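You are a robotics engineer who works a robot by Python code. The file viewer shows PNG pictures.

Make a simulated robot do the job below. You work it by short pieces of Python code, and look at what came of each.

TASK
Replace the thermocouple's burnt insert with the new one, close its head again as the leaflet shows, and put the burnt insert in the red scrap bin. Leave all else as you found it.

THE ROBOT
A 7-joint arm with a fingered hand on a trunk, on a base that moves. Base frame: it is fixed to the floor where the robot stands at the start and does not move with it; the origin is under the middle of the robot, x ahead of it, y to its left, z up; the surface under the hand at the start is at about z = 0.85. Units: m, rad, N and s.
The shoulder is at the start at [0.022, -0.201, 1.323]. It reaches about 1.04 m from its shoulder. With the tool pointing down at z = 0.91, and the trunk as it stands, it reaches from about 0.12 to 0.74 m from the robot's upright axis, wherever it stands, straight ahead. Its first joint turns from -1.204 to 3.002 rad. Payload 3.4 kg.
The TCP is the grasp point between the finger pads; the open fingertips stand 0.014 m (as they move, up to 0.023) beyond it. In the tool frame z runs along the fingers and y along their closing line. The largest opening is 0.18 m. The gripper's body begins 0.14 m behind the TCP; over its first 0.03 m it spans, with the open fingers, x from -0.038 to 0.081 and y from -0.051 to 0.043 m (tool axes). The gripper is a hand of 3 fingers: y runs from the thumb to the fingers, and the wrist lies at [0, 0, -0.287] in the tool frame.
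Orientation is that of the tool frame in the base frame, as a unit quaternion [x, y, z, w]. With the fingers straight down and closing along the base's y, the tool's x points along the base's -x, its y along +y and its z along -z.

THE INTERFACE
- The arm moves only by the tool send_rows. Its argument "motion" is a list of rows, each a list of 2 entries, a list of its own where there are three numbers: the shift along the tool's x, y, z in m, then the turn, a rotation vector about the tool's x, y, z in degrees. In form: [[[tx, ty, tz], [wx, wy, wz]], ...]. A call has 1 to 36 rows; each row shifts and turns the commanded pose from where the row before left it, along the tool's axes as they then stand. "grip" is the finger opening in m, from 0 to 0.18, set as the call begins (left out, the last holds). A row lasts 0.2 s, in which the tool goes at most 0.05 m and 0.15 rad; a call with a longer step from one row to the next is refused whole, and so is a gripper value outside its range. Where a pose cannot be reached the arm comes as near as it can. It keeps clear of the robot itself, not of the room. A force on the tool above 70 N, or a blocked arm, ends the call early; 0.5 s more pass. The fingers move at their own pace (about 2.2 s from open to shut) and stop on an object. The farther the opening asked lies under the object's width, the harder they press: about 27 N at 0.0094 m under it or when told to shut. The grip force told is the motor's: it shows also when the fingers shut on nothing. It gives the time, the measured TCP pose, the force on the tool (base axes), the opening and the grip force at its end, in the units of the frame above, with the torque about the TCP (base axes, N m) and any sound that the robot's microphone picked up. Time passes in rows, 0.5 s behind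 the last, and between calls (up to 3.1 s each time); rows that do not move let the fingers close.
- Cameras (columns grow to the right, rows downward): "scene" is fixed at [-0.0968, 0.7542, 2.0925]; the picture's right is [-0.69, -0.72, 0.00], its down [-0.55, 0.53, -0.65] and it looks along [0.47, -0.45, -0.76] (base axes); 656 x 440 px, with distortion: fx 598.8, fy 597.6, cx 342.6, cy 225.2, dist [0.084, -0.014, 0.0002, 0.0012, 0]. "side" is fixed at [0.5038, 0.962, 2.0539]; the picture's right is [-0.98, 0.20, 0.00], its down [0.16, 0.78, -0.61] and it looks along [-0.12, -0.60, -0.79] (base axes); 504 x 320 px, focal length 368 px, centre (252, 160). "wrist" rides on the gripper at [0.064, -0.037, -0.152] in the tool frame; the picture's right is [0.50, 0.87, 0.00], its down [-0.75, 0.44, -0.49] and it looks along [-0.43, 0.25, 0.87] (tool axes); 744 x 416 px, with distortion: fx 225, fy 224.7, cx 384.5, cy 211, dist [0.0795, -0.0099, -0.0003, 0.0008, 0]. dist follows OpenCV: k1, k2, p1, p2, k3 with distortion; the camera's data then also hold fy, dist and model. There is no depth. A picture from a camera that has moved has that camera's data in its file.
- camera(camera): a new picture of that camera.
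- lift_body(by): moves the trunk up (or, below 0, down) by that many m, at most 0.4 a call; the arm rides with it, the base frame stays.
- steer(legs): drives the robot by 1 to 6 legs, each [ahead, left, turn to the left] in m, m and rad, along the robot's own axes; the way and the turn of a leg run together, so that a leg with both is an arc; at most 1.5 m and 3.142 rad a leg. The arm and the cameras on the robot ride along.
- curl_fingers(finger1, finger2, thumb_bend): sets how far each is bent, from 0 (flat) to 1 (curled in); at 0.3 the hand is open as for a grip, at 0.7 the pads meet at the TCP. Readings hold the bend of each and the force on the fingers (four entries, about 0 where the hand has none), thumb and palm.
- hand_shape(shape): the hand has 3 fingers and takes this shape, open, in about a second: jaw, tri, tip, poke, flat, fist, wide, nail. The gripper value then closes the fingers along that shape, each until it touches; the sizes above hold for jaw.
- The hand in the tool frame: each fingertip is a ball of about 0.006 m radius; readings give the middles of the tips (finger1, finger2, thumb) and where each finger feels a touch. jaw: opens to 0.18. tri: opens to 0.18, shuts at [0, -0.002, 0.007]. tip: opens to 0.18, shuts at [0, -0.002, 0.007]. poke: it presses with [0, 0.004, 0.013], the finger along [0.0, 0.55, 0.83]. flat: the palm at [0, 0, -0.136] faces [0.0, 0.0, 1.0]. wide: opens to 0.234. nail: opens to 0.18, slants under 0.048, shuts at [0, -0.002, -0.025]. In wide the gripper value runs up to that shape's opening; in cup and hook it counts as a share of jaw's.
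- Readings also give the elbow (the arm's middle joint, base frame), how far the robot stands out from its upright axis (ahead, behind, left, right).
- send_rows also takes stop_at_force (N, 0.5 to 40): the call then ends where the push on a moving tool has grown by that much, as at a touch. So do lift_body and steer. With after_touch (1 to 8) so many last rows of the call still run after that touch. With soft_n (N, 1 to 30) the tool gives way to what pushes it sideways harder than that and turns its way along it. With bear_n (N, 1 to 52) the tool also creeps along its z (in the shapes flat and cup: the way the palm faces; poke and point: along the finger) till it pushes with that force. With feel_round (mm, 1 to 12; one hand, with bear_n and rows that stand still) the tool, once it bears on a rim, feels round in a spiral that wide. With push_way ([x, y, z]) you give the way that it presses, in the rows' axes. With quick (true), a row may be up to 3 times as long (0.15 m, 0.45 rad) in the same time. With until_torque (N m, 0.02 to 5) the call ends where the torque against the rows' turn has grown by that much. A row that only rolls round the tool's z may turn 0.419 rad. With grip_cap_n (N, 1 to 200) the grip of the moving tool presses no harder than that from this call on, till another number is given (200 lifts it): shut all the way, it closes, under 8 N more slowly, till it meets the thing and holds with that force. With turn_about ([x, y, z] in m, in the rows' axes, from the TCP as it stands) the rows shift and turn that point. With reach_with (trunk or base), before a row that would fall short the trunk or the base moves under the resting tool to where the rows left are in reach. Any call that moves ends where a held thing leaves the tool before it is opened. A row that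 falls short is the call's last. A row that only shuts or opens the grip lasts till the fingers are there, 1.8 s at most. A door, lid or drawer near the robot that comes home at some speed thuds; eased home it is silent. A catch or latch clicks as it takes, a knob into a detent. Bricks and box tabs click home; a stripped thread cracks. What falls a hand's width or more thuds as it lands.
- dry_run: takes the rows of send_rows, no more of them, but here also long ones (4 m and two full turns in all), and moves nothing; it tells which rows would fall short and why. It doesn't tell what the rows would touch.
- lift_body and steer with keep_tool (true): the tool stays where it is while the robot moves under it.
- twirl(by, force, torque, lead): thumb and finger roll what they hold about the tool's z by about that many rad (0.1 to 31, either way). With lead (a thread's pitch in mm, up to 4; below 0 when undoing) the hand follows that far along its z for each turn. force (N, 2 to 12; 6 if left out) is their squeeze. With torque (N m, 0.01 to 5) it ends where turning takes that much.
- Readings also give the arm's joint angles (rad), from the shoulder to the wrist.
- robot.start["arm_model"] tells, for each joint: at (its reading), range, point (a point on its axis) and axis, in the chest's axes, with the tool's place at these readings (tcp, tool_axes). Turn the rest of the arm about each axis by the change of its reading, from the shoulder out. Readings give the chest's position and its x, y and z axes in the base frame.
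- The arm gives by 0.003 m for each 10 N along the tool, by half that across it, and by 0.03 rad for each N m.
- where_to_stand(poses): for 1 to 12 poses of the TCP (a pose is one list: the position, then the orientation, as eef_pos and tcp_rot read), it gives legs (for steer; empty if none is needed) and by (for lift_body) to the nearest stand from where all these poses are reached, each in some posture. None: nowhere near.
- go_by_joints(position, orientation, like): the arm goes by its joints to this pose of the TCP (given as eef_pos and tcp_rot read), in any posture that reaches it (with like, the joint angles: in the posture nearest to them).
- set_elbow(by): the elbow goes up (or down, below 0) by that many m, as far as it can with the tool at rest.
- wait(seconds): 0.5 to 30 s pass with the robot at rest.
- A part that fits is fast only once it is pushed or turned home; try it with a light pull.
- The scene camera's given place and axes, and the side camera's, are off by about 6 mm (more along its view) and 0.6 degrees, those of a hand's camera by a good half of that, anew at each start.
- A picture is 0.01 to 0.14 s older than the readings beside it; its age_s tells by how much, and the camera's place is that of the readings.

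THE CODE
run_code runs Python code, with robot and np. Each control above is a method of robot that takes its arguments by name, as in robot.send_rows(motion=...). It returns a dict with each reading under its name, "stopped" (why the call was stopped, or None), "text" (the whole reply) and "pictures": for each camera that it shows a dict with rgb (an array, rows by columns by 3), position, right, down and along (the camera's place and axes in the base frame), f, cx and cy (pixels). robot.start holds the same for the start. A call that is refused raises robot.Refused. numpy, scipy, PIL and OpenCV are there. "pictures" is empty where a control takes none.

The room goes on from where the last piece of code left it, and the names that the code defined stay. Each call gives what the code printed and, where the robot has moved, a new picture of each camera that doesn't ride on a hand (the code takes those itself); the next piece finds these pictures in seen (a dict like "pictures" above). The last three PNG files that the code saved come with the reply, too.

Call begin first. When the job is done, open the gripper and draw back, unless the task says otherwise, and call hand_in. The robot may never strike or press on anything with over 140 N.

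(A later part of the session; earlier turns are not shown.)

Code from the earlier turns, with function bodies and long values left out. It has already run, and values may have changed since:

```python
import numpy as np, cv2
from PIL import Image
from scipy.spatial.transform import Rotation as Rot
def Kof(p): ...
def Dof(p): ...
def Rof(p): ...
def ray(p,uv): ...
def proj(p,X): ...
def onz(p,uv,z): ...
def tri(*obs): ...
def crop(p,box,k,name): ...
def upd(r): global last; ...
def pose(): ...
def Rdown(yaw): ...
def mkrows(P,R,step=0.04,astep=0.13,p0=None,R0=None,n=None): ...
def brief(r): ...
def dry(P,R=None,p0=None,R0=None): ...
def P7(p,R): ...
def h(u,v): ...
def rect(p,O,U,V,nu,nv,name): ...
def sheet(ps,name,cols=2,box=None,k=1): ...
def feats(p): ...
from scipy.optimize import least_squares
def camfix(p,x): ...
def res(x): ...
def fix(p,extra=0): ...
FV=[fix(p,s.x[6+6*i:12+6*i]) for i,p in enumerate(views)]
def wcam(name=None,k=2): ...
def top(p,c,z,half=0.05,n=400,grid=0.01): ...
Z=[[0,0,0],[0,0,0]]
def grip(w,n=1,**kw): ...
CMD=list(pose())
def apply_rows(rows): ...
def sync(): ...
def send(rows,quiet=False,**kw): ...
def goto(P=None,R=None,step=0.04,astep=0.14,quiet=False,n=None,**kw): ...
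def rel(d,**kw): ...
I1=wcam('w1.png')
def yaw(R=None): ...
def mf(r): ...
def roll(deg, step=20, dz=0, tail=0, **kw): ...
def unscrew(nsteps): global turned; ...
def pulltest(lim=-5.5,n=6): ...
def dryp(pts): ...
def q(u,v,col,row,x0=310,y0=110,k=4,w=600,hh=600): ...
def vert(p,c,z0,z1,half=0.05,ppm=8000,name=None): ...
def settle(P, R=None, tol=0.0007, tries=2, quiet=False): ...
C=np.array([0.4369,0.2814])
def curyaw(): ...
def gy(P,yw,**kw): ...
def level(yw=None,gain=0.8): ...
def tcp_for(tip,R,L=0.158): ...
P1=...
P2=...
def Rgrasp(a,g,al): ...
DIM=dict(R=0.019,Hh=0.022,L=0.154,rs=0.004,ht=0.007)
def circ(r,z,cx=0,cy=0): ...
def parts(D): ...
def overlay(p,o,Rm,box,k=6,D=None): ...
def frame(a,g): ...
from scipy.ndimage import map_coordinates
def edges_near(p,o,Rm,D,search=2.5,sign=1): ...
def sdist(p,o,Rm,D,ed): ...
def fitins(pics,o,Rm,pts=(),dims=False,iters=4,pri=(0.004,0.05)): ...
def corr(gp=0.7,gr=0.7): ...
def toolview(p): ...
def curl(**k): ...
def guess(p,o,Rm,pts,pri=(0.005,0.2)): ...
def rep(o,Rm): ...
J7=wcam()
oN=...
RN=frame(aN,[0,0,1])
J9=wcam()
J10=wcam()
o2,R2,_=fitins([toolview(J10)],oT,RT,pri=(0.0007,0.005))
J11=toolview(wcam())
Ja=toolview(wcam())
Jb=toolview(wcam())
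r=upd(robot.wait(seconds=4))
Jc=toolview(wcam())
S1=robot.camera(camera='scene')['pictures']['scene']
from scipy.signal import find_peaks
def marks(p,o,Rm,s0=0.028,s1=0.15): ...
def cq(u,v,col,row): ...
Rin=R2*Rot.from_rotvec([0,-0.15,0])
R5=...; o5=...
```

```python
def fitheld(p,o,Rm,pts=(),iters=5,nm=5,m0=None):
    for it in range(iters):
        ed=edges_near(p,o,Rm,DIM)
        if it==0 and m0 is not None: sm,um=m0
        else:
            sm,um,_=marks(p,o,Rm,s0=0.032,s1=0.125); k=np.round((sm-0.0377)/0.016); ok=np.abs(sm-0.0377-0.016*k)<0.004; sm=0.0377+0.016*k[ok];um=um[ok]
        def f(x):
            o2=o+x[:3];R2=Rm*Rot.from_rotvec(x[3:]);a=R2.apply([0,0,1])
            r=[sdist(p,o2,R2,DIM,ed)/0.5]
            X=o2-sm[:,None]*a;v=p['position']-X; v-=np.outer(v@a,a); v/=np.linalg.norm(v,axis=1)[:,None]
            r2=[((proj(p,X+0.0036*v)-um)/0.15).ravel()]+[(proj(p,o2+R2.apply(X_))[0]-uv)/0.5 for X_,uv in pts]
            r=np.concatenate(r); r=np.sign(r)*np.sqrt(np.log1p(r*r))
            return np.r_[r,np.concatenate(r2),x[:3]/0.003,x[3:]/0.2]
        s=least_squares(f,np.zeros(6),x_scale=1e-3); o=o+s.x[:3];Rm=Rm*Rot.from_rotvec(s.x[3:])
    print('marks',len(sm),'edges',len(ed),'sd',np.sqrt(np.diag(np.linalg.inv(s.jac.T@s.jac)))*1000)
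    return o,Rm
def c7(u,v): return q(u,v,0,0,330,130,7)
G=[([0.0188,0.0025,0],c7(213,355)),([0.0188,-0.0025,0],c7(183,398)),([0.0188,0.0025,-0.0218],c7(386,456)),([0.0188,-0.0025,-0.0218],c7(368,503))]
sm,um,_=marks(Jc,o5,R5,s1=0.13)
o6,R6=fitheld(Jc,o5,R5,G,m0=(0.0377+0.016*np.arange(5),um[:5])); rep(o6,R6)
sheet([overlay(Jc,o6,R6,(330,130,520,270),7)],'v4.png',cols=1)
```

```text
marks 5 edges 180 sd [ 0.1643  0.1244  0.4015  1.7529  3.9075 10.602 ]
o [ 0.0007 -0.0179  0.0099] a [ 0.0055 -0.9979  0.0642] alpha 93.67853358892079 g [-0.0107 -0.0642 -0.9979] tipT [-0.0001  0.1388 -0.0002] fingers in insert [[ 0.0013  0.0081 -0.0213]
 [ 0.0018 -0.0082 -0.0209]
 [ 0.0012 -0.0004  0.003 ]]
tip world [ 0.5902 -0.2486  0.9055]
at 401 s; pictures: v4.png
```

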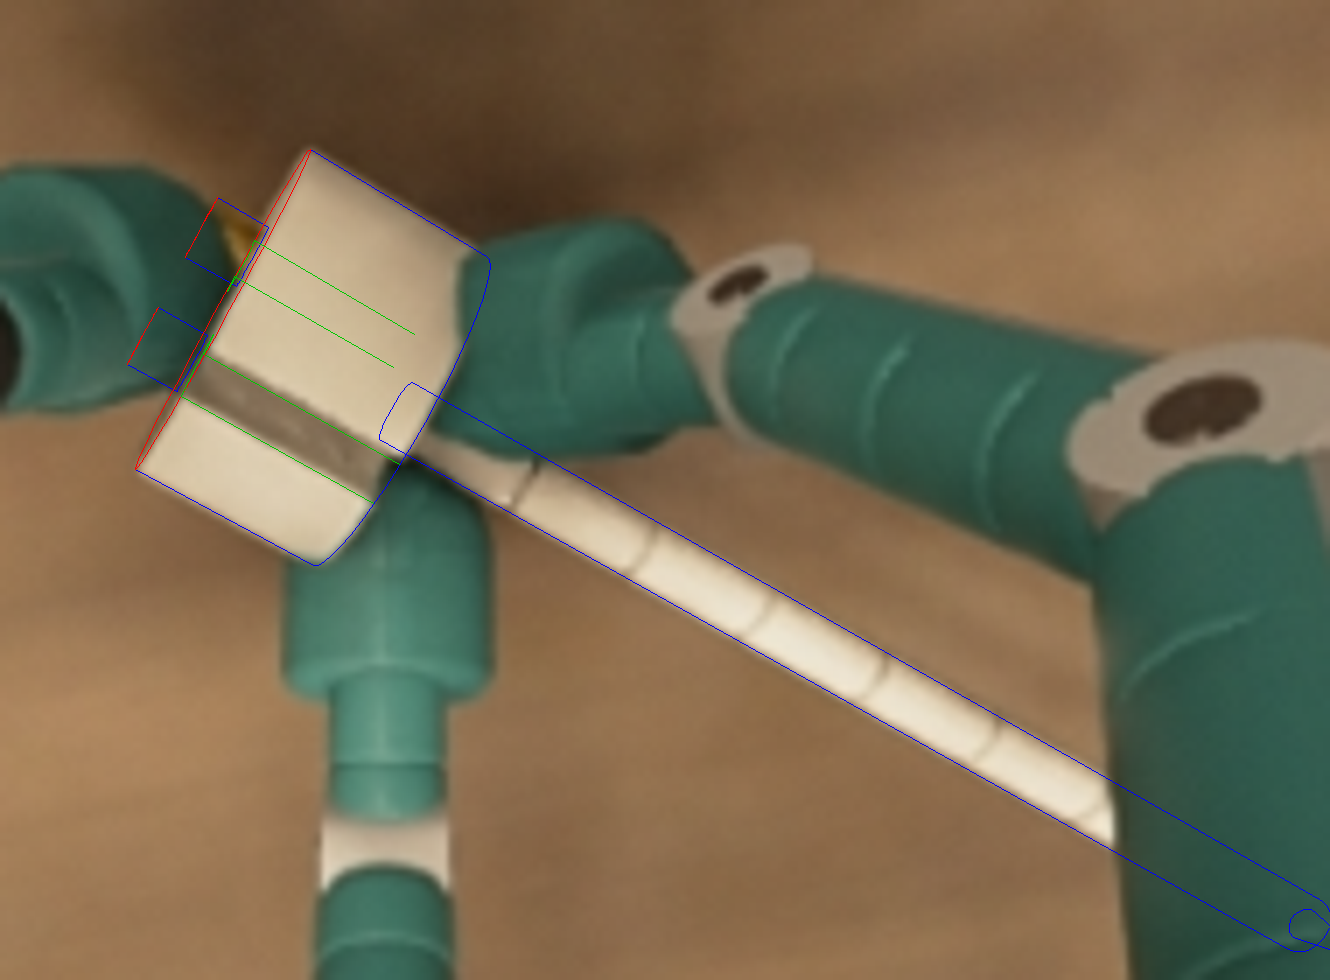

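```python
OH,RH=o6,R6
rel([-0.02,0.0,0.1],step=0.015,quiet=True)
goto([0.6,-0.13,1.10],step=0.02)
r=upd(robot.lift_body(by=0.16,keep_tool=True)); brief(r); sync(); print(r['trunk travel left (down, up)'],r['chest position'])
def tool_for(tip,gaz,a=(0,0,1)):
    Rw=frame(a,[np.cos(np.radians(gaz)),np.sin(np.radians(gaz)),0]); Rt_=Rw*RH.inv()
    ow=np.array(tip)+Rw.apply([0,0,0.157]); return ow-Rt_.apply(OH),Rt_
for gaz in (225,240,255):
    print(gaz,tool_for([C[0],C[1],0.91],gaz)[0]+tool_for([C[0],C[1],0.91],gaz)[1].apply([0,0,-0.287]))
    dryp([([0.6,-0.1,1.22],CMD[1]),tool_for([0.6,0.0,1.08],224.5),tool_for([C[0],C[1],1.06],gaz),tool_for([C[0],C[1],0.91],gaz)])
```

```text
{'stopped': None, 'eef_pos': [0.5993, -0.1307, 1.1009], 'tcp_rot': [0.92, -0.39, 0.011, -0.034], 'ft_force': [0.5, 0.3, -1.0], 'ft_torque': [0.01, 0.0, 0.03], 'gripper_width': 0.0249, 'grip_force': 12.2, 'finger forces': [8.2, 9.0, 0.0, 0.0, 23.2, 0.0], 'joint angles': [1.792, 0.955, -1.309, 1.267, -1.569, 1.909, -0.44]}
   >> ['touch: [[0.0086, 0.0031, 0.0077], [-0.0083, 0.0045, 0.0073], [-0.0005, -0.021, 0.0089]]', "joints allow a turn about the tool's z of: [3.316, -2.443]"]
   err mm [-0.7 -0.7  0.9] deg [ 0.43  0.08 -0.47]
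{'stopped': None, 'eef_pos': [0.6005, -0.1311, 1.1014], 'tcp_rot': [0.92, -0.39, 0.01, -0.033], 'ft_force': [-0.3, 0.0, -0.9], 'ft_torque': [-0.01, 0.01, 0.01], 'gripper_width': 0.0249, 'grip_force': 11.3, 'finger forces': [8.1, 8.9, 0.0, 0.0, 23.6, 0.1], 'joint angles': [1.511, 0.993, -1.408, 1.321, -1.602, 1.609, -0.445]}
   >> ['touch: [[0.009, 0.0031, 0.0078], [-0.0076, 0.0029, 0.0068], [0.0, -0.0214, 0.0094]]']
[-0.469, 0.074] [0.0054, 0.2165, 1.3658]
225 [0.2301 0.0708 1.0301]
every row is in reach
fingertips at the last pose, as now bent (base frame): [[0.439, 0.273, 1.04], [0.426, 0.285, 1.04], [0.431, 0.279, 1.069]]
240 [0.2916 0.0245 1.0301]
every row is in reach
fingertips at the last pose, as now bent (base frame): [[0.44, 0.275, 1.04], [0.425, 0.282, 1.039], [0.432, 0.279, 1.069]]
255 [ 0.3631 -0.0044  1.0301]
every row is in reach
fingertips at the last pose, as now bent (base frame): [[0.442, 0.277, 1.04], [0.425, 0.28, 1.039], [0.433, 0.278, 1.069]]
at 409 s; pictures: scene, side
```

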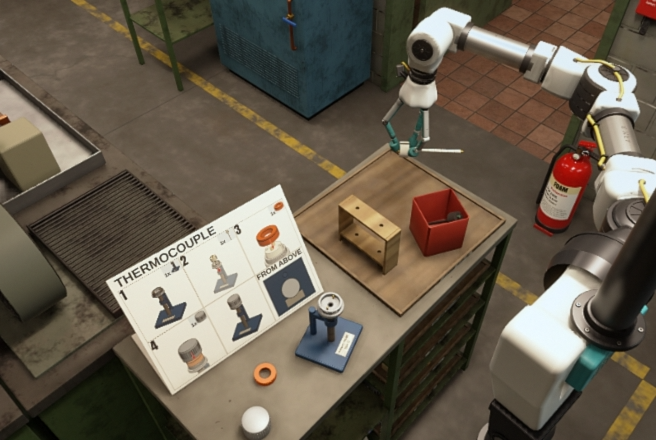

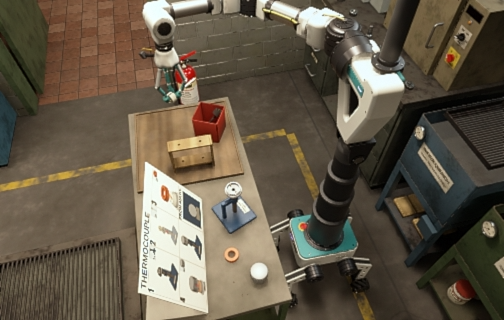

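```python
pa=toolview(wcam()); oa,Ra=fitheld(pa,OH,RH); rep(oa,Ra)
goto([0.6,-0.1,1.2],step=0.02,quiet=True)
P_,R_=tool_for([0.6,-0.05,1.07],224.5)
r=goto(P_,R_,astep=0.07); print(r['elbow'])
pb=toolview(wcam()); ob,Rb=fitheld(pb,oa,Ra); rep(ob,Rb)
sheet([overlay(pa,oa,Ra,(330,130,520,270),4),overlay(pb,ob,Rb,(330,130,520,270),4)],'v.png',cols=2)
```

```text
marks 5 edges 154 sd [  0.2228   0.1504   0.4889   2.6181   4.8133 177.4235]
o [-0.001  -0.0166  0.0134] a [-0.0098 -0.9973  0.0724] alpha 94.15233465422821 g [-0.0617 -0.0717 -0.9955] tipT [0.0005 0.14   0.002 ] fingers in insert [[ 0.0035  0.0101 -0.0202]
 [ 0.0056 -0.0064 -0.0199]
 [ 0.0042  0.0013  0.0045]]
tip world [ 0.5006 -0.2284  1.0898]
{'stopped': None, 'eef_pos': [0.5927, -0.0534, 1.2097], 'tcp_rot': [-0.635, 0.258, -0.281, 0.671], 'ft_force': [-0.7, 0.1, -1.3], 'ft_torque': [-0.01, -0.02, 0.01], 'gripper_width': 0.0246, 'grip_force': 11.9, 'finger forces': [8.1, 8.3, 0.0, 0.0, 16.8, 0.1], 'joint angles': [0.707, 1.508, -1.229, 2.051, 0.887, 0.525, -2.813]}
   >> ['touch: [[0.0086, 0.0032, 0.0059], [-0.0087, 0.0026, 0.0073], [-0.0007, -0.0183, 0.0066]]', "joints allow a turn about the tool's z of: [5.76, -0.175]"]
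   err mm [-0.7  2.4  1.2] deg [-0.4  -0.02  0.01]
[0.067, -0.3587, 1.332]
marks 9 edges 129 sd [  0.154    0.1082   0.3554   1.5753   2.8507 147.8438]
o [ 0.0015 -0.0179  0.0074] a [ 0.0133 -0.9998  0.0162] alpha 90.92694982762865 g [-0.0485 -0.0168 -0.9987] tipT [-0.0006  0.139   0.0049] fingers in insert [[ 0.0008  0.0075 -0.0211]
 [ 0.0003 -0.0099 -0.0207]
 [ 0.001  -0.0021  0.0003]]
tip world [ 0.6026 -0.0447  1.0712]
at 416 s; pictures: scene, side, v.png
```

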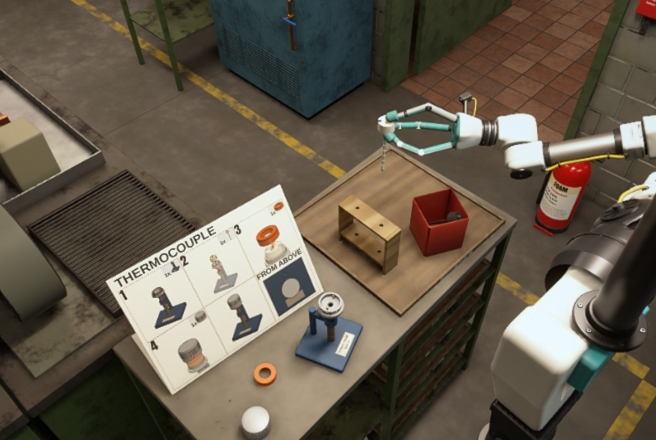

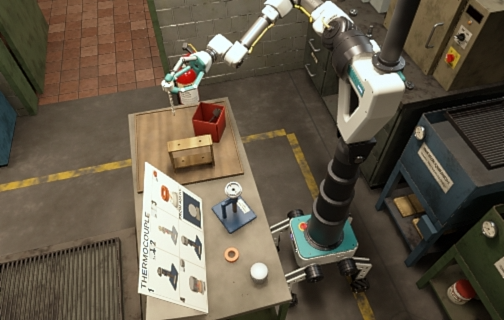

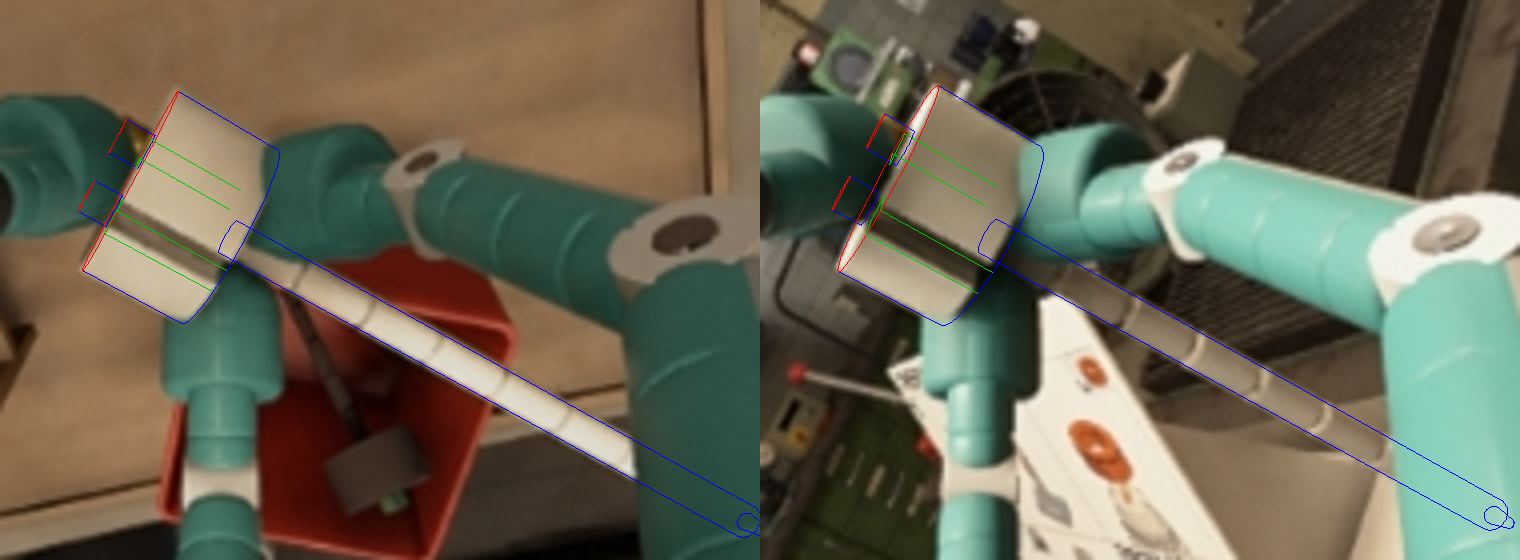

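```python
def avgcam(c,n=6):
    ps=[robot.camera(camera=c)['pictures'][c] for i in range(n)]
    q_=dict(ps[0]); q_['rgb']=np.mean([p['rgb'] for p in ps],0).round().astype(np.uint8); return q_
S2=avgcam('scene',2);D2=avgcam('side',2)
KP={'holeA':[0.6019,0.036,1.0005],'holeB':[0.5223,0.0341,1.0006],'lowA':[0.6022,0.0358,0.8982],'lowB':[0.5223,0.034,0.8982],
 'leafBR':[0.5528,0.2,0.8572],'post':[0.4776,0.2994,0.9644],'bore':[0.4366,0.2814,1.0115],'pin1':P1[0],'pin2':P2[0]}
KP['leafTR']=tri((FV[0],h(901,672)),(FV[1],h(672,573)),(FV[3],h(174,492)),(FV[4],h(484,519)))[0]
KP['leafTL']=tri((FV[2],h(1026,649)),(FV[3],h(1001,696)),(FV[1],h(1058,749)))[0]
KP['leafBL']=tri((FV[1],h(1039,478)),(FV[2],h(976,338)))[0]
KP['trayNL']=tri((FV[0],h(982,247)),(FV[1],h(803,73)))[0]
KP['trayFR']=tri((FV[0],h(470,391)),(FV[1],h(192,267)),(I1,h(401,208)))[0]
print(KP)
def tiles(p,pts,half=10,k=12,cols=7):
    ims=[]
    for n,X in pts.items():
        uv=proj(p,X)[0]; x0,y0=int(round(uv[0]))-half,int(round(uv[1]))-half
        im=np.array(Image.fromarray(p['rgb']).crop((x0,y0,x0+2*half,y0+2*half)).resize((2*half*k,2*half*k),Image.BICUBIC))
        c=((uv-[x0,y0]+0.5)*k-0.5).round().astype(int); cv2.drawMarker(im,tuple(int(v) for v in c),(0,255,0),cv2.MARKER_CROSS,9,1)
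        cv2.putText(im,n,(3,14),0,0.5,(0,255,255),1); ims.append(im); print(n,(x0,y0),c,end='; ')
    return ims
sheet(tiles(S2,KP),'t1.png',cols=7); print(); sheet(tiles(D2,KP),'t2.png',cols=7)
```

```text
{'holeA': [0.6019, 0.036, 1.0005], 'holeB': [0.5223, 0.0341, 1.0006], 'lowA': [0.6022, 0.0358, 0.8982], 'lowB': [0.5223, 0.034, 0.8982], 'leafBR': [0.5528, 0.2, 0.8572], 'post': [0.4776, 0.2994, 0.9644], 'bore': [0.4366, 0.2814, 1.0115], 'pin1': array([0.4428, 0.267 , 1.0233]), 'pin2': array([0.4301, 0.2959, 1.0233]), 'leafTR': array([0.7025, 0.1886, 1.1168]), 'leafTL': array([0.7308, 0.6088, 1.1158]), 'leafBL': array([0.5793, 0.6209, 0.8547]), 'trayNL': array([0.372 , 0.1149, 0.8652]), 'trayFR': array([ 0.8005, -0.3014,  0.8676])}
holeA (348, 193) [127 124]; holeB (372, 210) [124 126]; lowA (347, 219) [129 129]; lowB (370, 236) [124 129]; leafBR (314, 276) [124 120]; post (303, 294) [120 123]; bore (321, 289) [122 121]; pin1 (324, 280) [121 124]; pin2 (318, 291) [122 130]; leafTR (271, 169) [122 125]; leafTL (97, 266) [127 121]; leafBL (163, 380) [125 121]; trayNL (391, 299) [123 121]; trayFR (381, 131) [120 127]; 
holeA (167, 134) [127 128]; holeB (188, 131) [129 121]; lowA (171, 151) [128 124]; lowB (191, 147) [129 130]; leafBR (190, 189) [120 125]; post (211, 193) [127 126]; bore (221, 179) [131 128]; pin1 (219, 174) [123 127]; pin2 (224, 181) [125 120]; leafTR (133, 151) [131 129]; leafTL (126, 283) [123 126]; leafBL (196, 304) [131 130]; trayNL (232, 162) [128 128]; trayFR (122, 104) [124 123];
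at 416 s; pictures: t1.png, t2.png
```

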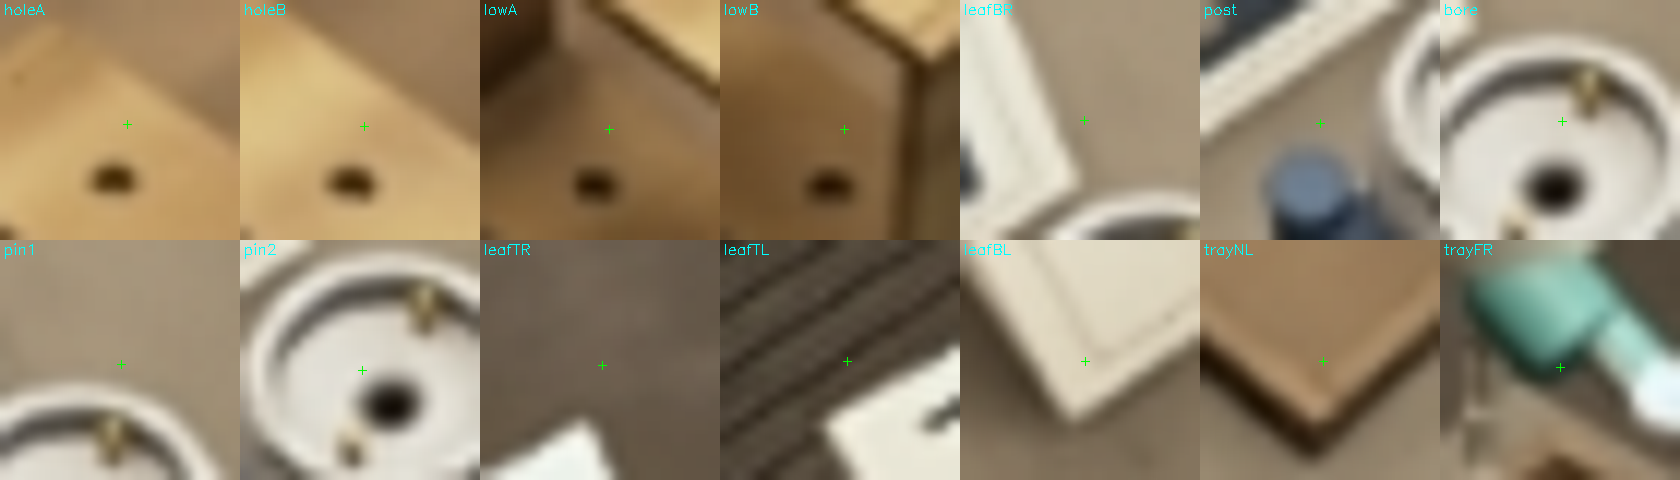

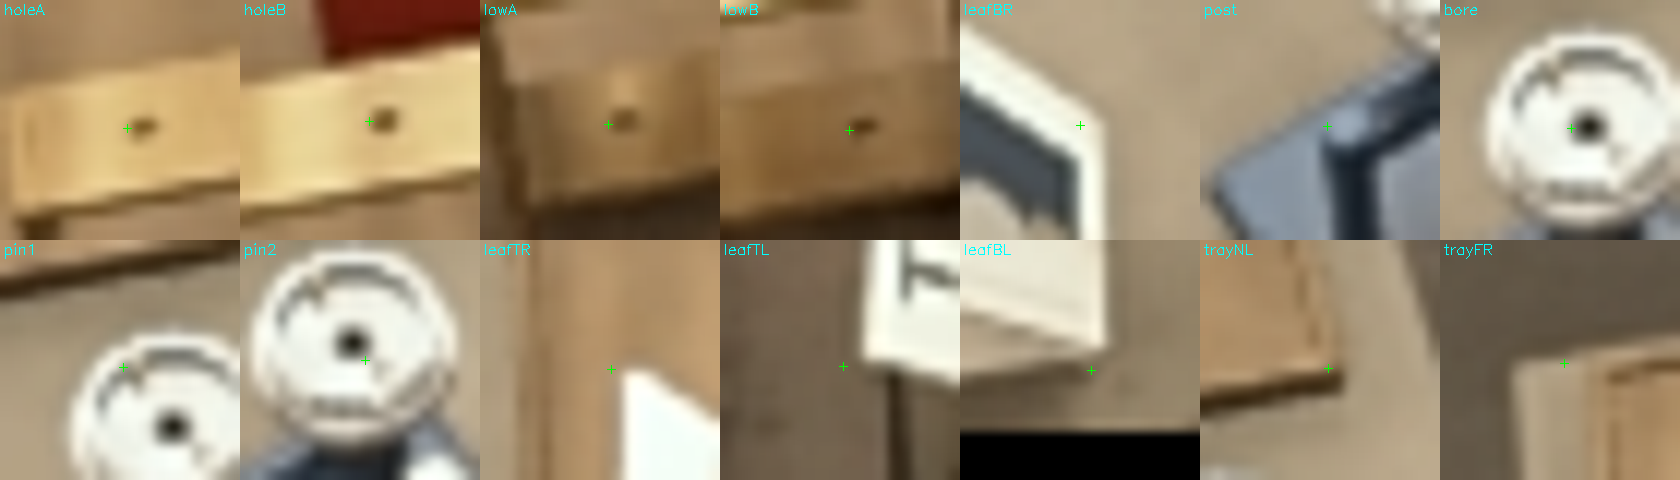

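```python
obsS={'holeA':(114,182),'holeB':(352,185),'lowA':(595,188),'lowB':(830,188),'leafBR':(1081,183),'post':(1309,185),'bore':(1555,188),'pin1':(113,430),'leafTR':(586,418),'leafTL':(823,425),'leafBL':(1074,425),'trayNL':(1315,428)}
obsD={'holeA':(143,127),'holeB':(385,121),'lowA':(623,122),'lowB':(863,127),'leafBR':(1101,122),'post':(1346,123),'bore':(1589,127),'leafTR':(625,366),'leafTL':(863,359),'leafBL':(1108,346),'trayNL':(1343,370),'trayFR':(1587,357)}
def calib(p,obs):
    names=list(KP);U=[];X=[];W=[]
    for n,(u,v) in obs.items():
        uv=proj(p,KP[n])[0]; x0,y0=int(round(uv[0]))-10,int(round(uv[1]))-10
        U.append([(u%240+0.5)/12-0.5+x0,(v%240+0.5)/12-0.5+y0]);X.append(KP[n]);W.append(0.08 if n=='bore' else 0.35)
    U=np.array(U);X=np.array(X);W=np.array(W)[:,None]
    def mk(x):
        q_=dict(p);pos,Rm=camfix(p,x);q_['position']=pos;q_['right'],q_['down'],q_['along']=Rm;return q_
    s=least_squares(lambda x:np.r_[((proj(mk(x),X)-U)/W).ravel(),x[:3]/0.008,x[3:]/0.012],np.zeros(6),x_scale=1e-3)
    print(s.x[:3]*1000,np.degrees(s.x[3:]),np.round(proj(mk(s.x),X)-U,2).T); return s.x
XS=calib(S2,obsS);XD=calib(D2,obsD)
def fcam(c):
    p=robot.camera(camera=c)['pictures'][c]; q_=dict(p);pos,Rm=camfix(p,XS if c=='scene' else XD);q_['position']=pos;q_['right'],q_['down'],q_['along']=Rm;return q_
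C=np.array([0.4366,0.2814])
OH,RH=ob,Rb*Rot.from_rotvec([0,0,0])
RH=frame(Rb.apply([0,0,1]),[0,0,-1])
GAZ=240
P_,R_=tool_for([C[0],C[1],1.06],GAZ)
dryp([(P_,R_)])
r=goto(P_,R_,step=0.02,astep=0.05); print(r['elbow'])
S3=fcam('scene');D3=fcam('side');W6=wcam('w1.png')
sheet([vert(p,C,0.85,1.25,half=0.05,ppm=2500) for p in (S3,D3,W6)],'v.png',cols=3)
```

```text
[-4.2917 -7.1684  2.8399] [-0.1912 -0.2445  0.059 ] [[ 0.28  0.26  0.28  0.32 -0.67  0.14 -0.05  0.02  0.58  0.47 -0.67 -0.02]
 [ 0.01  0.06 -0.16  0.01 -0.22  0.3  -0.06  0.04  0.53  0.28  0.61 -0.35]]
[-1.112  -3.7727 -4.3053] [0.1736 0.1635 0.0884] [[ 0.33  0.24  0.34  0.32 -0.29 -0.15 -0.1   0.74  0.39 -0.04  0.06 -0.14]
 [-0.08 -0.15 -0.14 -0.02 -0.1   0.04 -0.04  0.1  -0.1   1.2  -0.36  0.2 ]]
every row is in reach
fingertips at the last pose, as now bent (base frame): [[0.439, 0.277, 1.189], [0.425, 0.285, 1.189], [0.432, 0.283, 1.218]]
{'stopped': None, 'eef_pos': [0.4303, 0.2762, 1.1949], 'tcp_rot': [-0.68, 0.173, -0.188, 0.687], 'ft_force': [-0.1, 0.8, -1.6], 'ft_torque': [0.01, 0.01, -0.01], 'gripper_width': 0.0251, 'grip_force': 11.8, 'finger forces': [8.3, 9.1, 0.0, 0.0, 15.7, 0.0], 'joint angles': [0.201, 0.908, -0.902, 2.456, -0.042, -0.201, -2.436]}
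   >> ['touch: [[0.006, 0.0048, 0.0062], [-0.0059, 0.005, 0.0063], [-0.0005, -0.0183, 0.0072]]', "joints allow a turn about the tool's z of: [5.76, -3.84]"]
   err mm [-1.7  0.4 -4. ] deg [-0.19 -0.2   0.42]
[0.0908, -0.2648, 1.1136]
at 421 s; pictures: scene, side, w1.png, v.png
```

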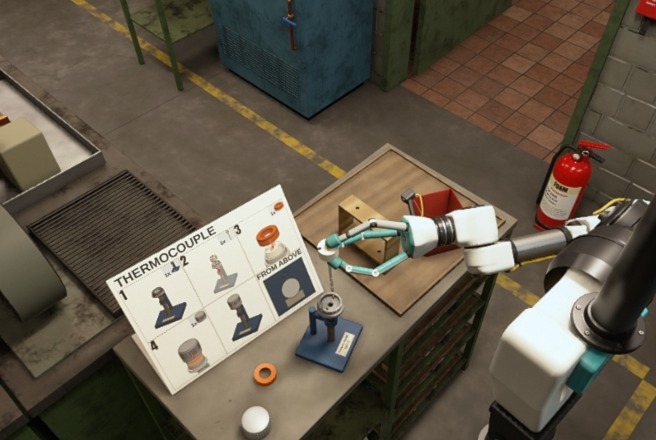

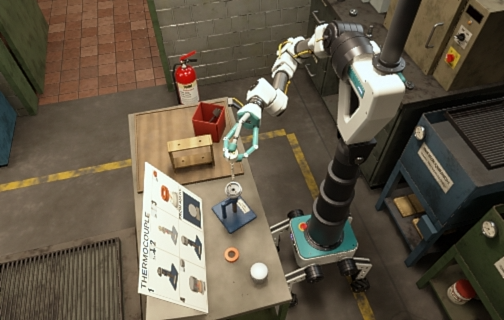

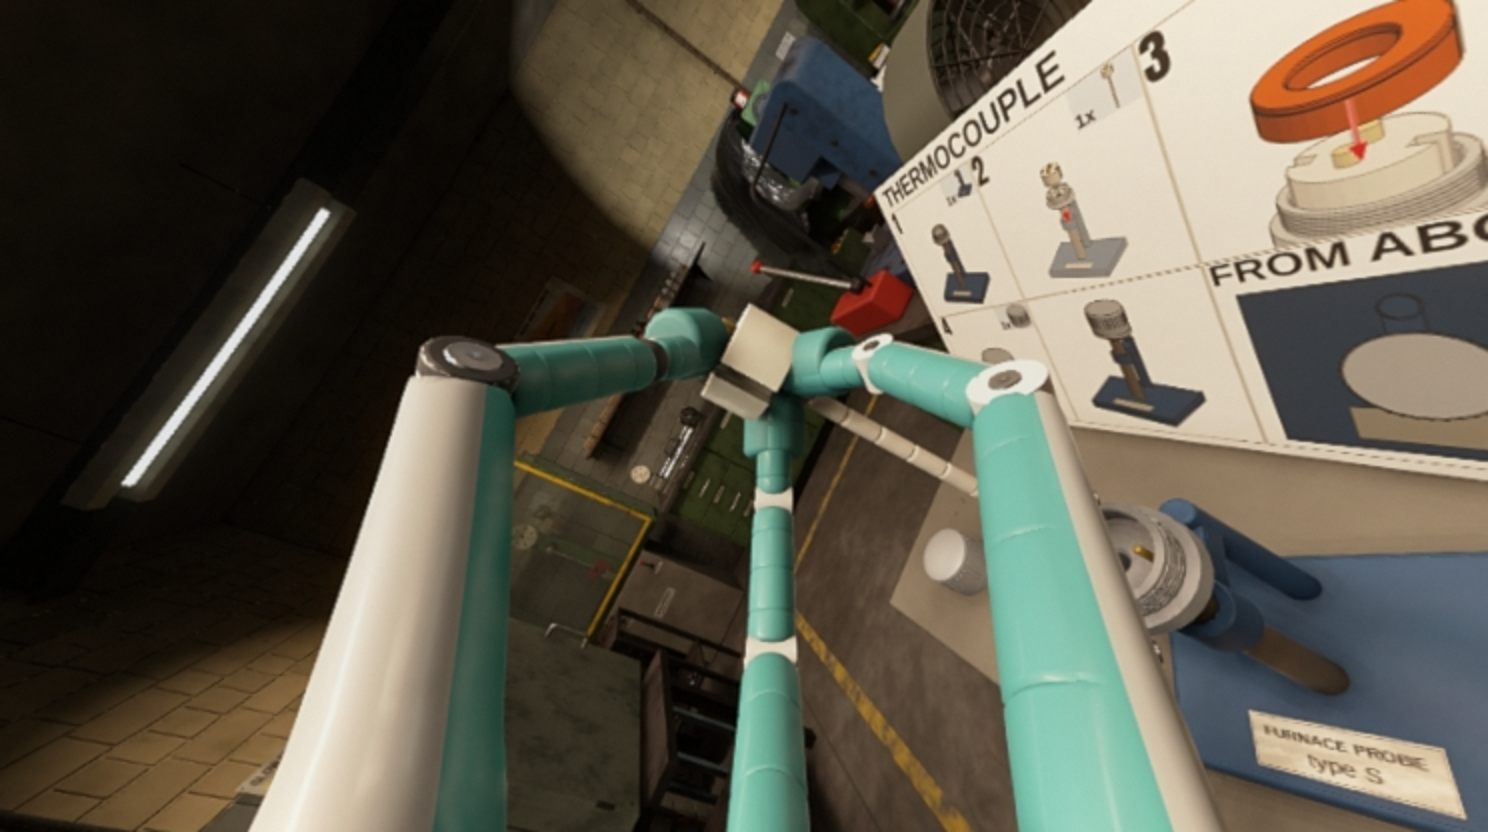

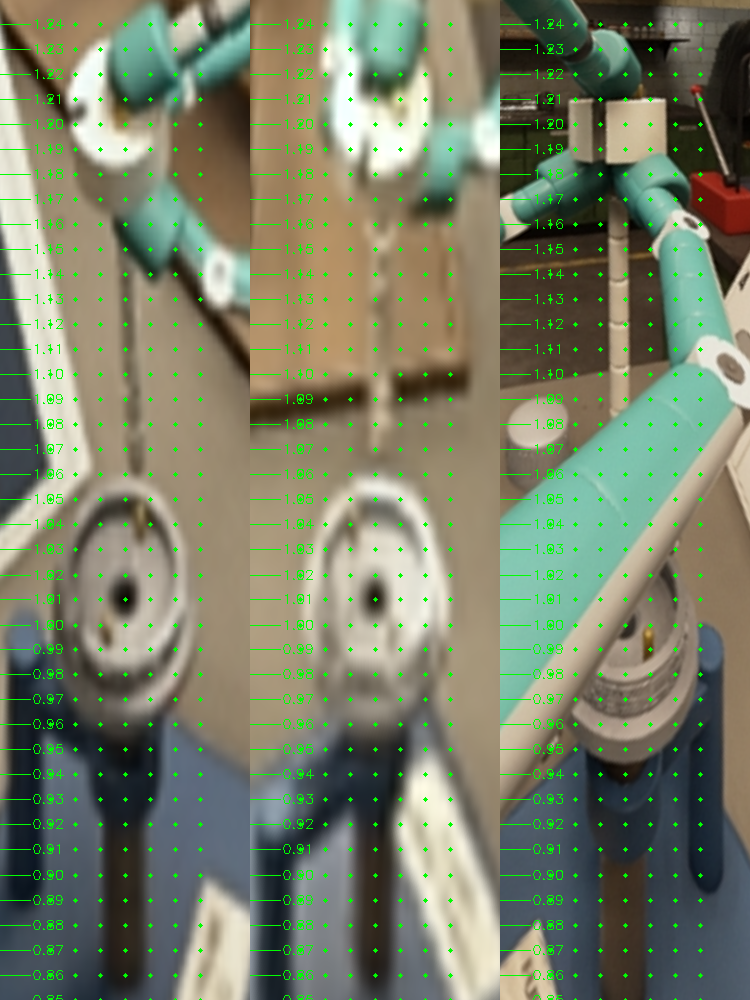

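```python
def cal(p,X):
    q_=dict(p);pos,Rm=camfix(p,X);q_['position']=pos;q_['right'],q_['down'],q_['along']=Rm;return q_
S2c=cal(S2,XS);D2c=cal(D2,XD)
def vrect(p,c,z0,z1,half,ppm):
    d=np.array([c[0],c[1],0])-p['position'];d[2]=0;d/=np.linalg.norm(d);u=np.cross(d,[0,0,1])
    nu=int(round(2*half*ppm))+1;nv=int(round((z1-z0)*ppm))+1
    return rect(p,np.array([c[0],c[1],z1])-u*half,u*2*half,np.array([0,0,z0-z1]),nu,nv,None),u
def vgrid(im,z0,z1,half,ppm):
    im=im.copy()
    for z in np.arange(np.ceil(z0*100-1e-6)/100,z1,0.01):
        y=int(round((z1-z)*ppm));cv2.putText(im,'%.2f'%z,(2,y+4),0,0.4,(0,255,0),1)
        for x in (-0.01,0,0.01): cv2.circle(im,(int(round((x+half)*ppm)),y),1,(255,0,0),-1)
    return im
def views3(S,D,Wv,z0=0.98,z1=1.24,half=0.03,ppm=4500,name='v.png',c=None):
    c=C if c is None else c
    ims=[]
    for p,b in ((S,S2c),(D,D2c)):
        a,u=vrect(p,c,z0,z1,half,ppm); bb,_=vrect(b,c,z0,z1,half,ppm); print('u',u)
        ims+=[vgrid(a,z0,z1,half,ppm),vgrid(np.clip(128+1.5*(a.astype(float)-bb),0,255).astype(np.uint8),z0,z1,half,ppm)]
    a,u=vrect(Wv,c,z0,z1,half,ppm); print('u',u); ims.append(vgrid(a,z0,z1,half,ppm))
    sheet(ims,name,cols=5)
views3(S3,D3,W6,name='v5.png')
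sheet([overlay(toolview(W6),OH,RH,(330,130,520,270),7)],'v6.png',cols=1)
```

```text
u [-0.6676 -0.7445  0.    ]
u [-0.995   0.0998  0.    ]
u [ 0.9838 -0.1791  0.    ]
at 421 s; pictures: v5.png, v6.png
```

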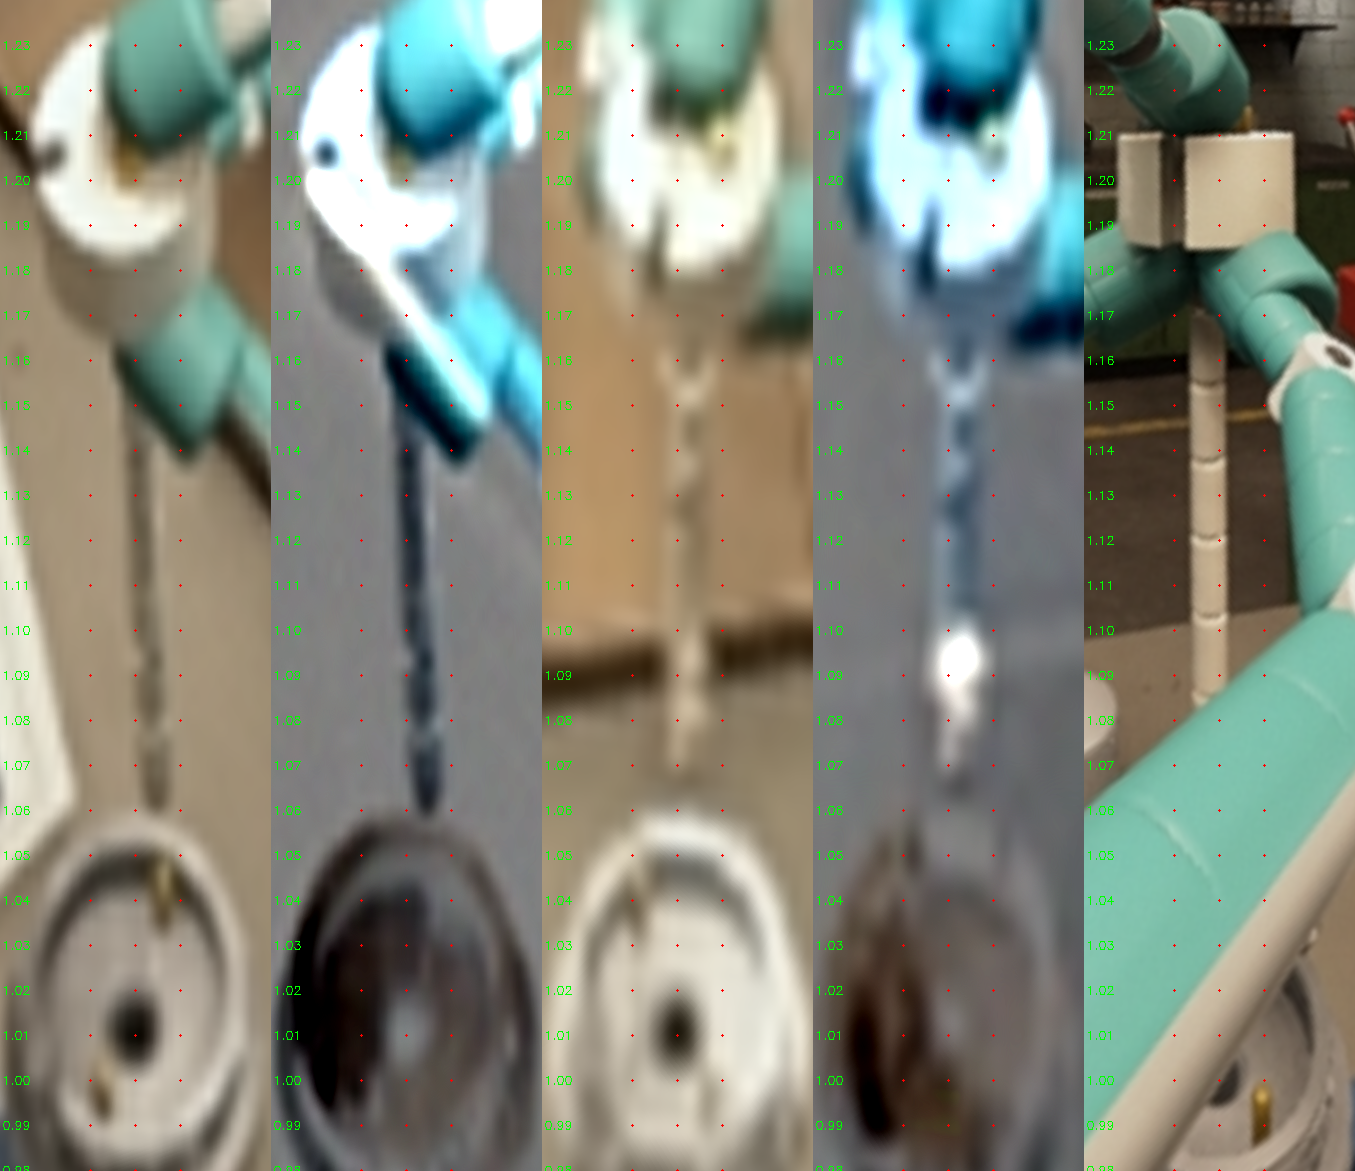

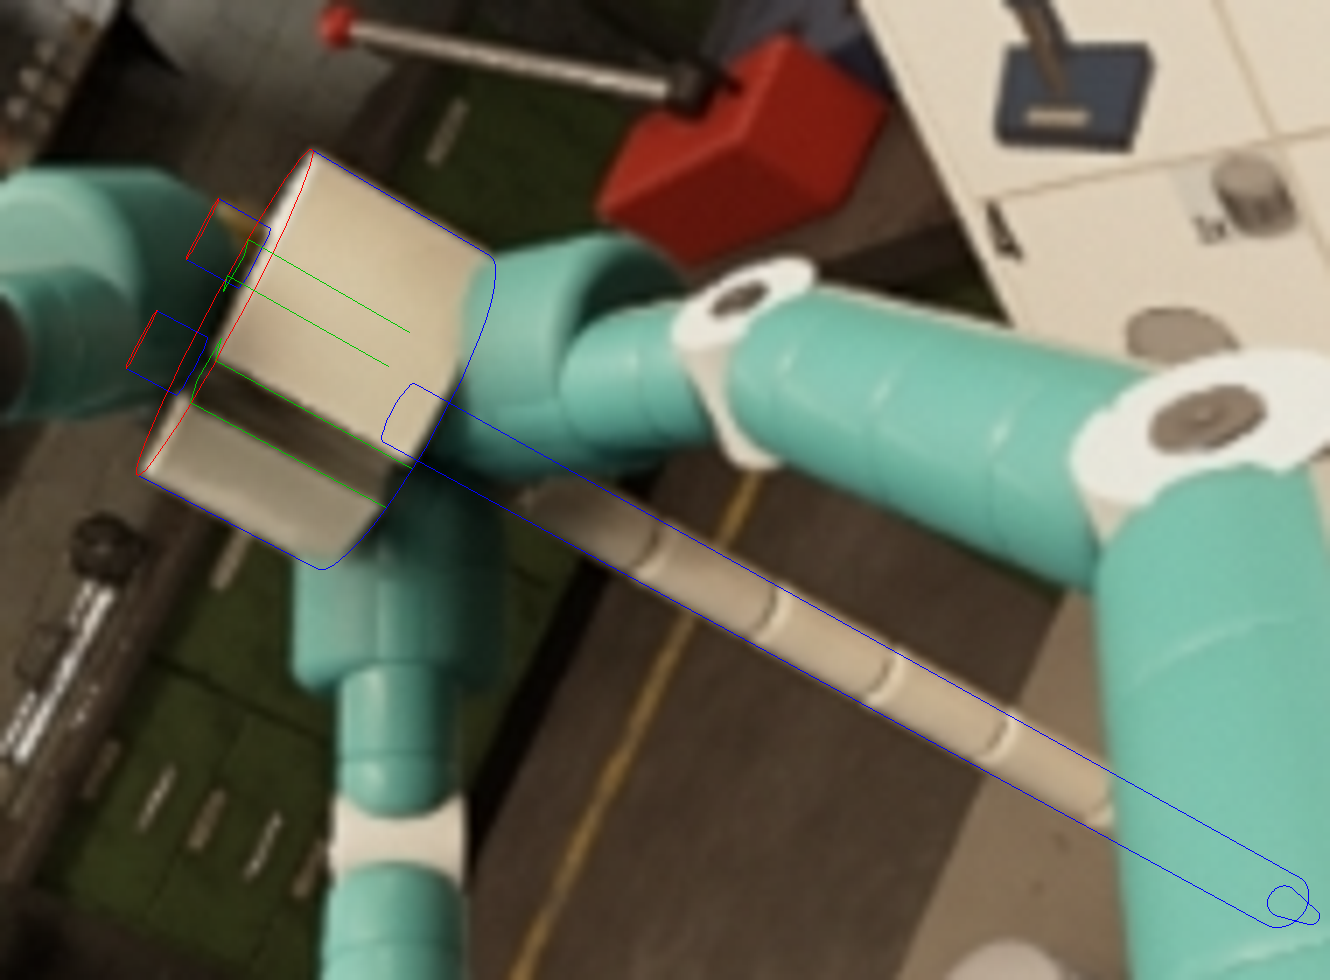

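```python
mk=np.array([c7(652,548),c7(772,612),c7(886,676),c7(1000,740)])
def fitheld2(p,o,Rm,sm,um,pts=()):
    for it in range(3): o,Rm=fitheld(p,o,Rm,pts,iters=1,m0=(sm,um))
    return o,Rm
oc,Rc=fitheld2(toolview(W6),OH,RH,0.0537+0.016*np.arange(4),mk); rep(oc,Rc)
pp,Rt_=pose(); print('wrist-fit world: head',pp+Rt_.apply(oc),'a',Rt_.apply(Rc.apply([0,0,1])))
def solve_line(sH,wH,sT,wT,uw,zH,zT):
    A=np.array([[-0.6676,-0.7445],uw[:2]]); dH=np.linalg.solve(A,[sH,wH])/1000; dT=np.linalg.solve(A,[sT,wT])/1000
    a=np.r_[dH-dT,zH-zT]; a/=np.linalg.norm(a); print('head',dH*1000,'tip',dT*1000,'a',a); return np.r_[C+dH,zH],a
ow,aw=solve_line(-2.3,-2.6,5.5,-2.0,[0.9838,-0.1791],1.2115,1.055)
def set_inhand(ow,aw):
    global OH,RH
    pp,Rt_=pose(); OH=Rt_.inv().apply(ow-pp); RH=frame(Rt_.inv().apply(aw),[0,0,-1]); print('OH',OH,'aH',RH.apply([0,0,1]))
set_inhand(ow,aw)
corr(1,1)
P_,R_=tool_for([C[0],C[1],1.036],GAZ)
r=goto(P_,R_,step=0.004,astep=0.012,stop_at_force=3); print(r['elbow'])
S3=fcam('scene');D3=fcam('side');W6=wcam()
views3(S3,D3,W6,z0=0.96,z1=1.22,name='v.png')
```

```text
marks 4 edges 158 sd [  0.156    0.1187   0.4055   4.0041   5.0291 165.5489]
marks 4 edges 160 sd [  0.1552   0.1124   0.3967   2.1386   4.9407 168.6214]
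marks 4 edges 159 sd [  0.157    0.1143   0.3996   2.1685   4.9554 169.4186]
o [ 0.0008 -0.0175  0.0098] a [-0.0084 -0.998   0.0634] alpha 93.63412314873607 g [-0.0328 -0.0631 -0.9975] tipT [ 0.0021  0.1392 -0.0002] fingers in insert [[ 0.002   0.0051 -0.0225]
 [ 0.0023 -0.0068 -0.0226]
 [ 0.0027 -0.0012  0.0007]]
tip world [0.4352 0.2756 1.0557]
wrist-fit world: head [0.4354 0.2842 1.2125] a [0.001  0.0551 0.9985]
head [-1.7884  4.693 ] tip [-2.9038 -4.7837] a [0.0071 0.0604 0.9981]
OH [-0.0007 -0.0165  0.0111] aH [-0.0057 -0.9975  0.071 ]
{'stopped': None, 'eef_pos': [0.4301, 0.2747, 1.1761], 'tcp_rot': [-0.657, 0.179, -0.19, 0.707], 'ft_force': [-0.1, -0.7, -1.1], 'ft_torque': [0.03, -0.04, -0.02], 'gripper_width': 0.0255, 'grip_force': 11.9, 'finger forces': [8.7, 9.6, 0.1, 0.0, 17.0, 0.0], 'joint angles': [0.086, 0.846, -0.84, 2.386, -0.087, -0.091, -2.459]}
   >> ['touch: [[0.0072, 0.0042, 0.0061], [-0.0057, 0.0042, 0.0064], [-0.0002, -0.0191, 0.0066]]', "joints allow a turn about the tool's z of: [6.109, -1.92]"]
   err mm [-2.1  2.1  0.3] deg [-0.   -0.15 -0.29]
[0.0671, -0.2461, 1.0921]
u [-0.6676 -0.7445  0.    ]
u [-0.995   0.0998  0.    ]
u [ 0.9822 -0.1881  0.    ]
at 423 s; pictures: scene, side, v.png
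```

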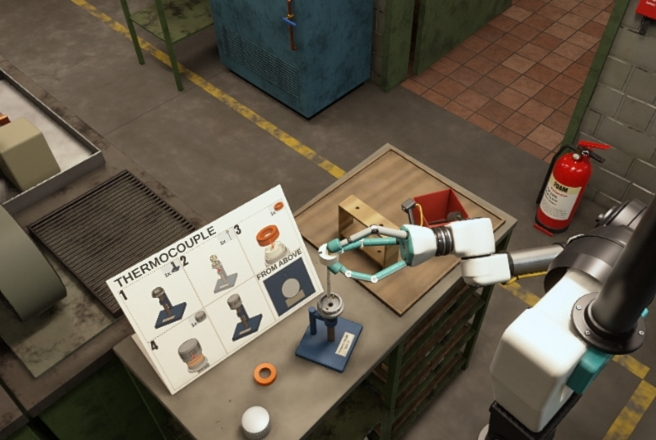

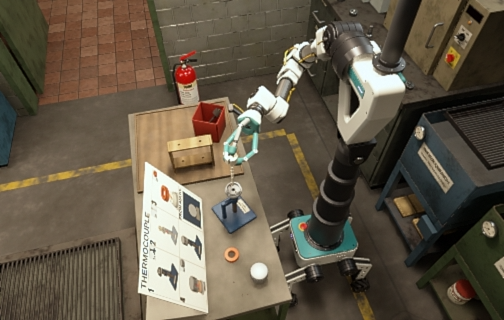

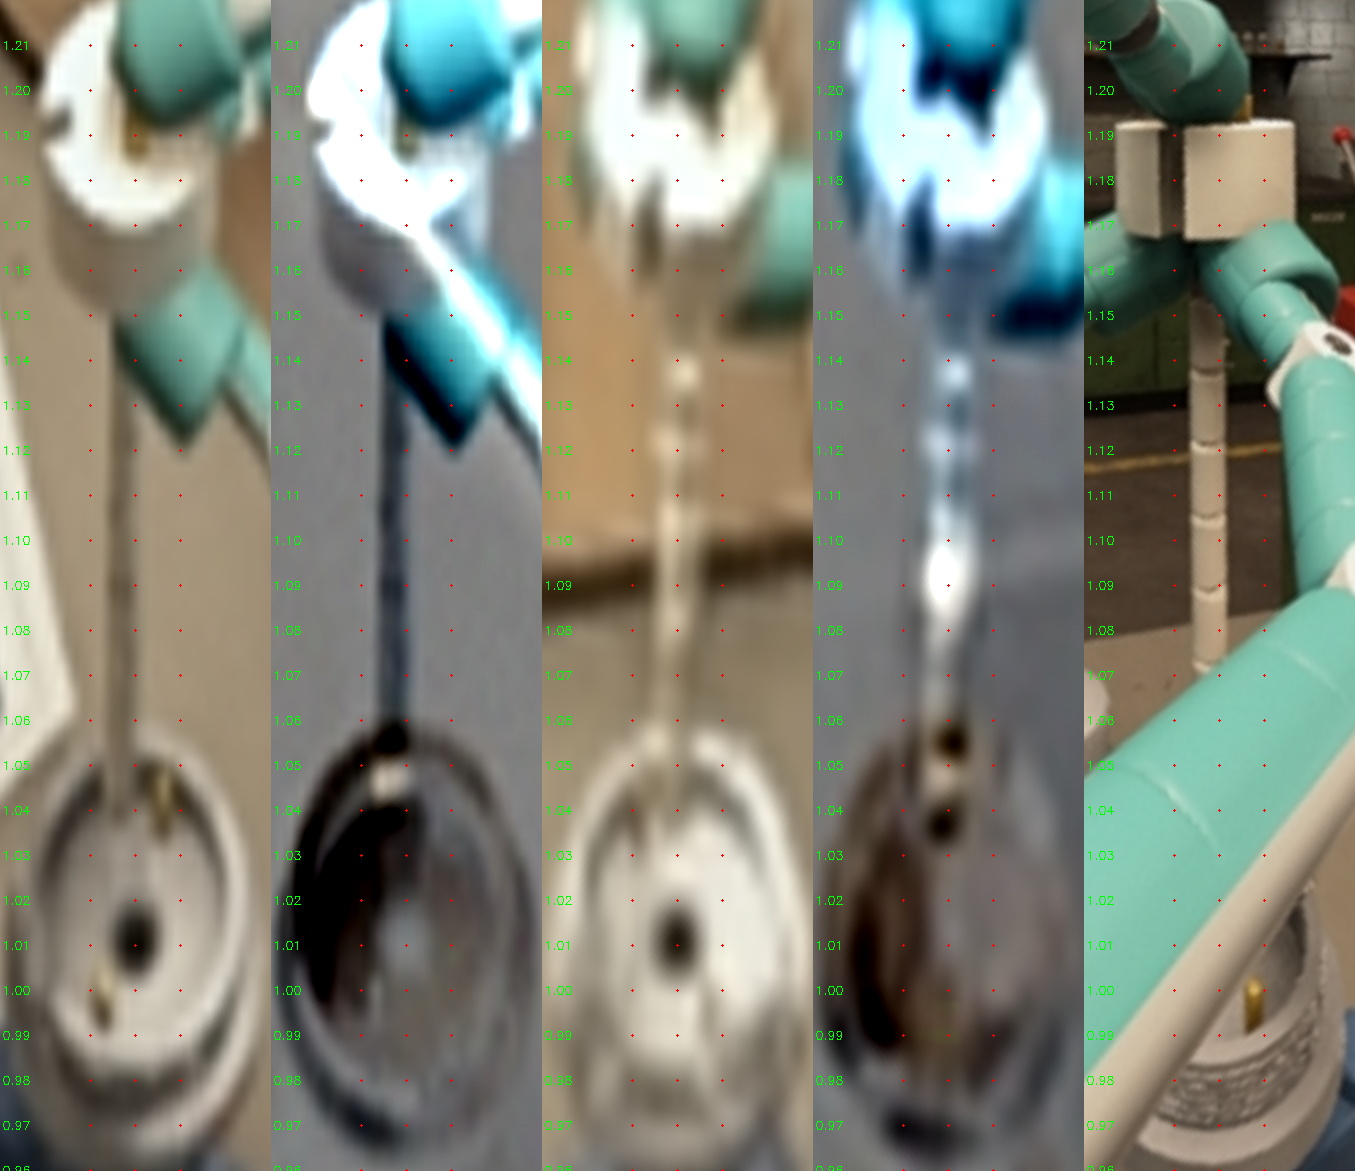

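```python
def nudge(dH,dT,dz=0,**kw):
    # shift head (top face) by dH and tip by dT (mm, world xy), relative to the commanded pose
    dH=np.r_[np.array(dH)/1000,0];dT=np.r_[np.array(dT)/1000,0]
    w=np.cross([0,0,1],(dH-dT)/0.157); Rn=Rot.from_rotvec(w)*CMD[1]
    ow=CMD[0]+CMD[1].apply(OH)+dH+[0,0,dz]
    return goto(ow-Rn.apply(OH),Rn,**kw)
def tipnow():
    pp,Rt_=pose(); return pp+Rt_.apply(OH+RH.apply([0,0,-0.157])),Rt_.apply(RH.apply([0,0,1]))
print(tipnow())
r=nudge([0.5,-1.8],[-1.6,-3.1],-0.014,step=0.002,stop_at_force=3); print(tipnow())
S3=fcam('scene');D3=fcam('side');W6=wcam()
views3(S3,D3,W6,z0=0.95,z1=1.21,name='v.png')
```

```text
(array([0.435 , 0.2835, 1.0363]), array([-0.0026,  0.0001,  1.    ]))
{'stopped': None, 'eef_pos': [0.4318, 0.2727, 1.1629], 'tcp_rot': [-0.664, 0.182, -0.186, 0.701], 'ft_force': [1.0, -0.3, -1.1], 'ft_torque': [0.0, -0.02, -0.04], 'gripper_width': 0.0249, 'grip_force': 12.1, 'finger forces': [9.1, 9.2, 0.0, 0.1, 17.6, 0.0], 'joint angles': [0.077, 0.853, -0.843, 2.367, -0.089, -0.075, -2.457]}
   >> ['touch: [[0.0075, 0.0037, 0.0066], [-0.0071, 0.0035, 0.0059], [0.0005, -0.0191, 0.0074]]', "joints allow a turn about the tool's z of: [6.283, -1.745]"]
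   err mm [-0.6  2.1  1. ] deg [-0.4  -0.1  -0.18]
(array([0.4346, 0.2794, 1.0229]), array([0.0117, 0.0153, 0.9998]))
u [-0.6676 -0.7445  0.    ]
u [-0.995   0.0998  0.    ]
u [ 0.9856 -0.1692  0.    ]
at 425 s; pictures: scene, side, v.png
```

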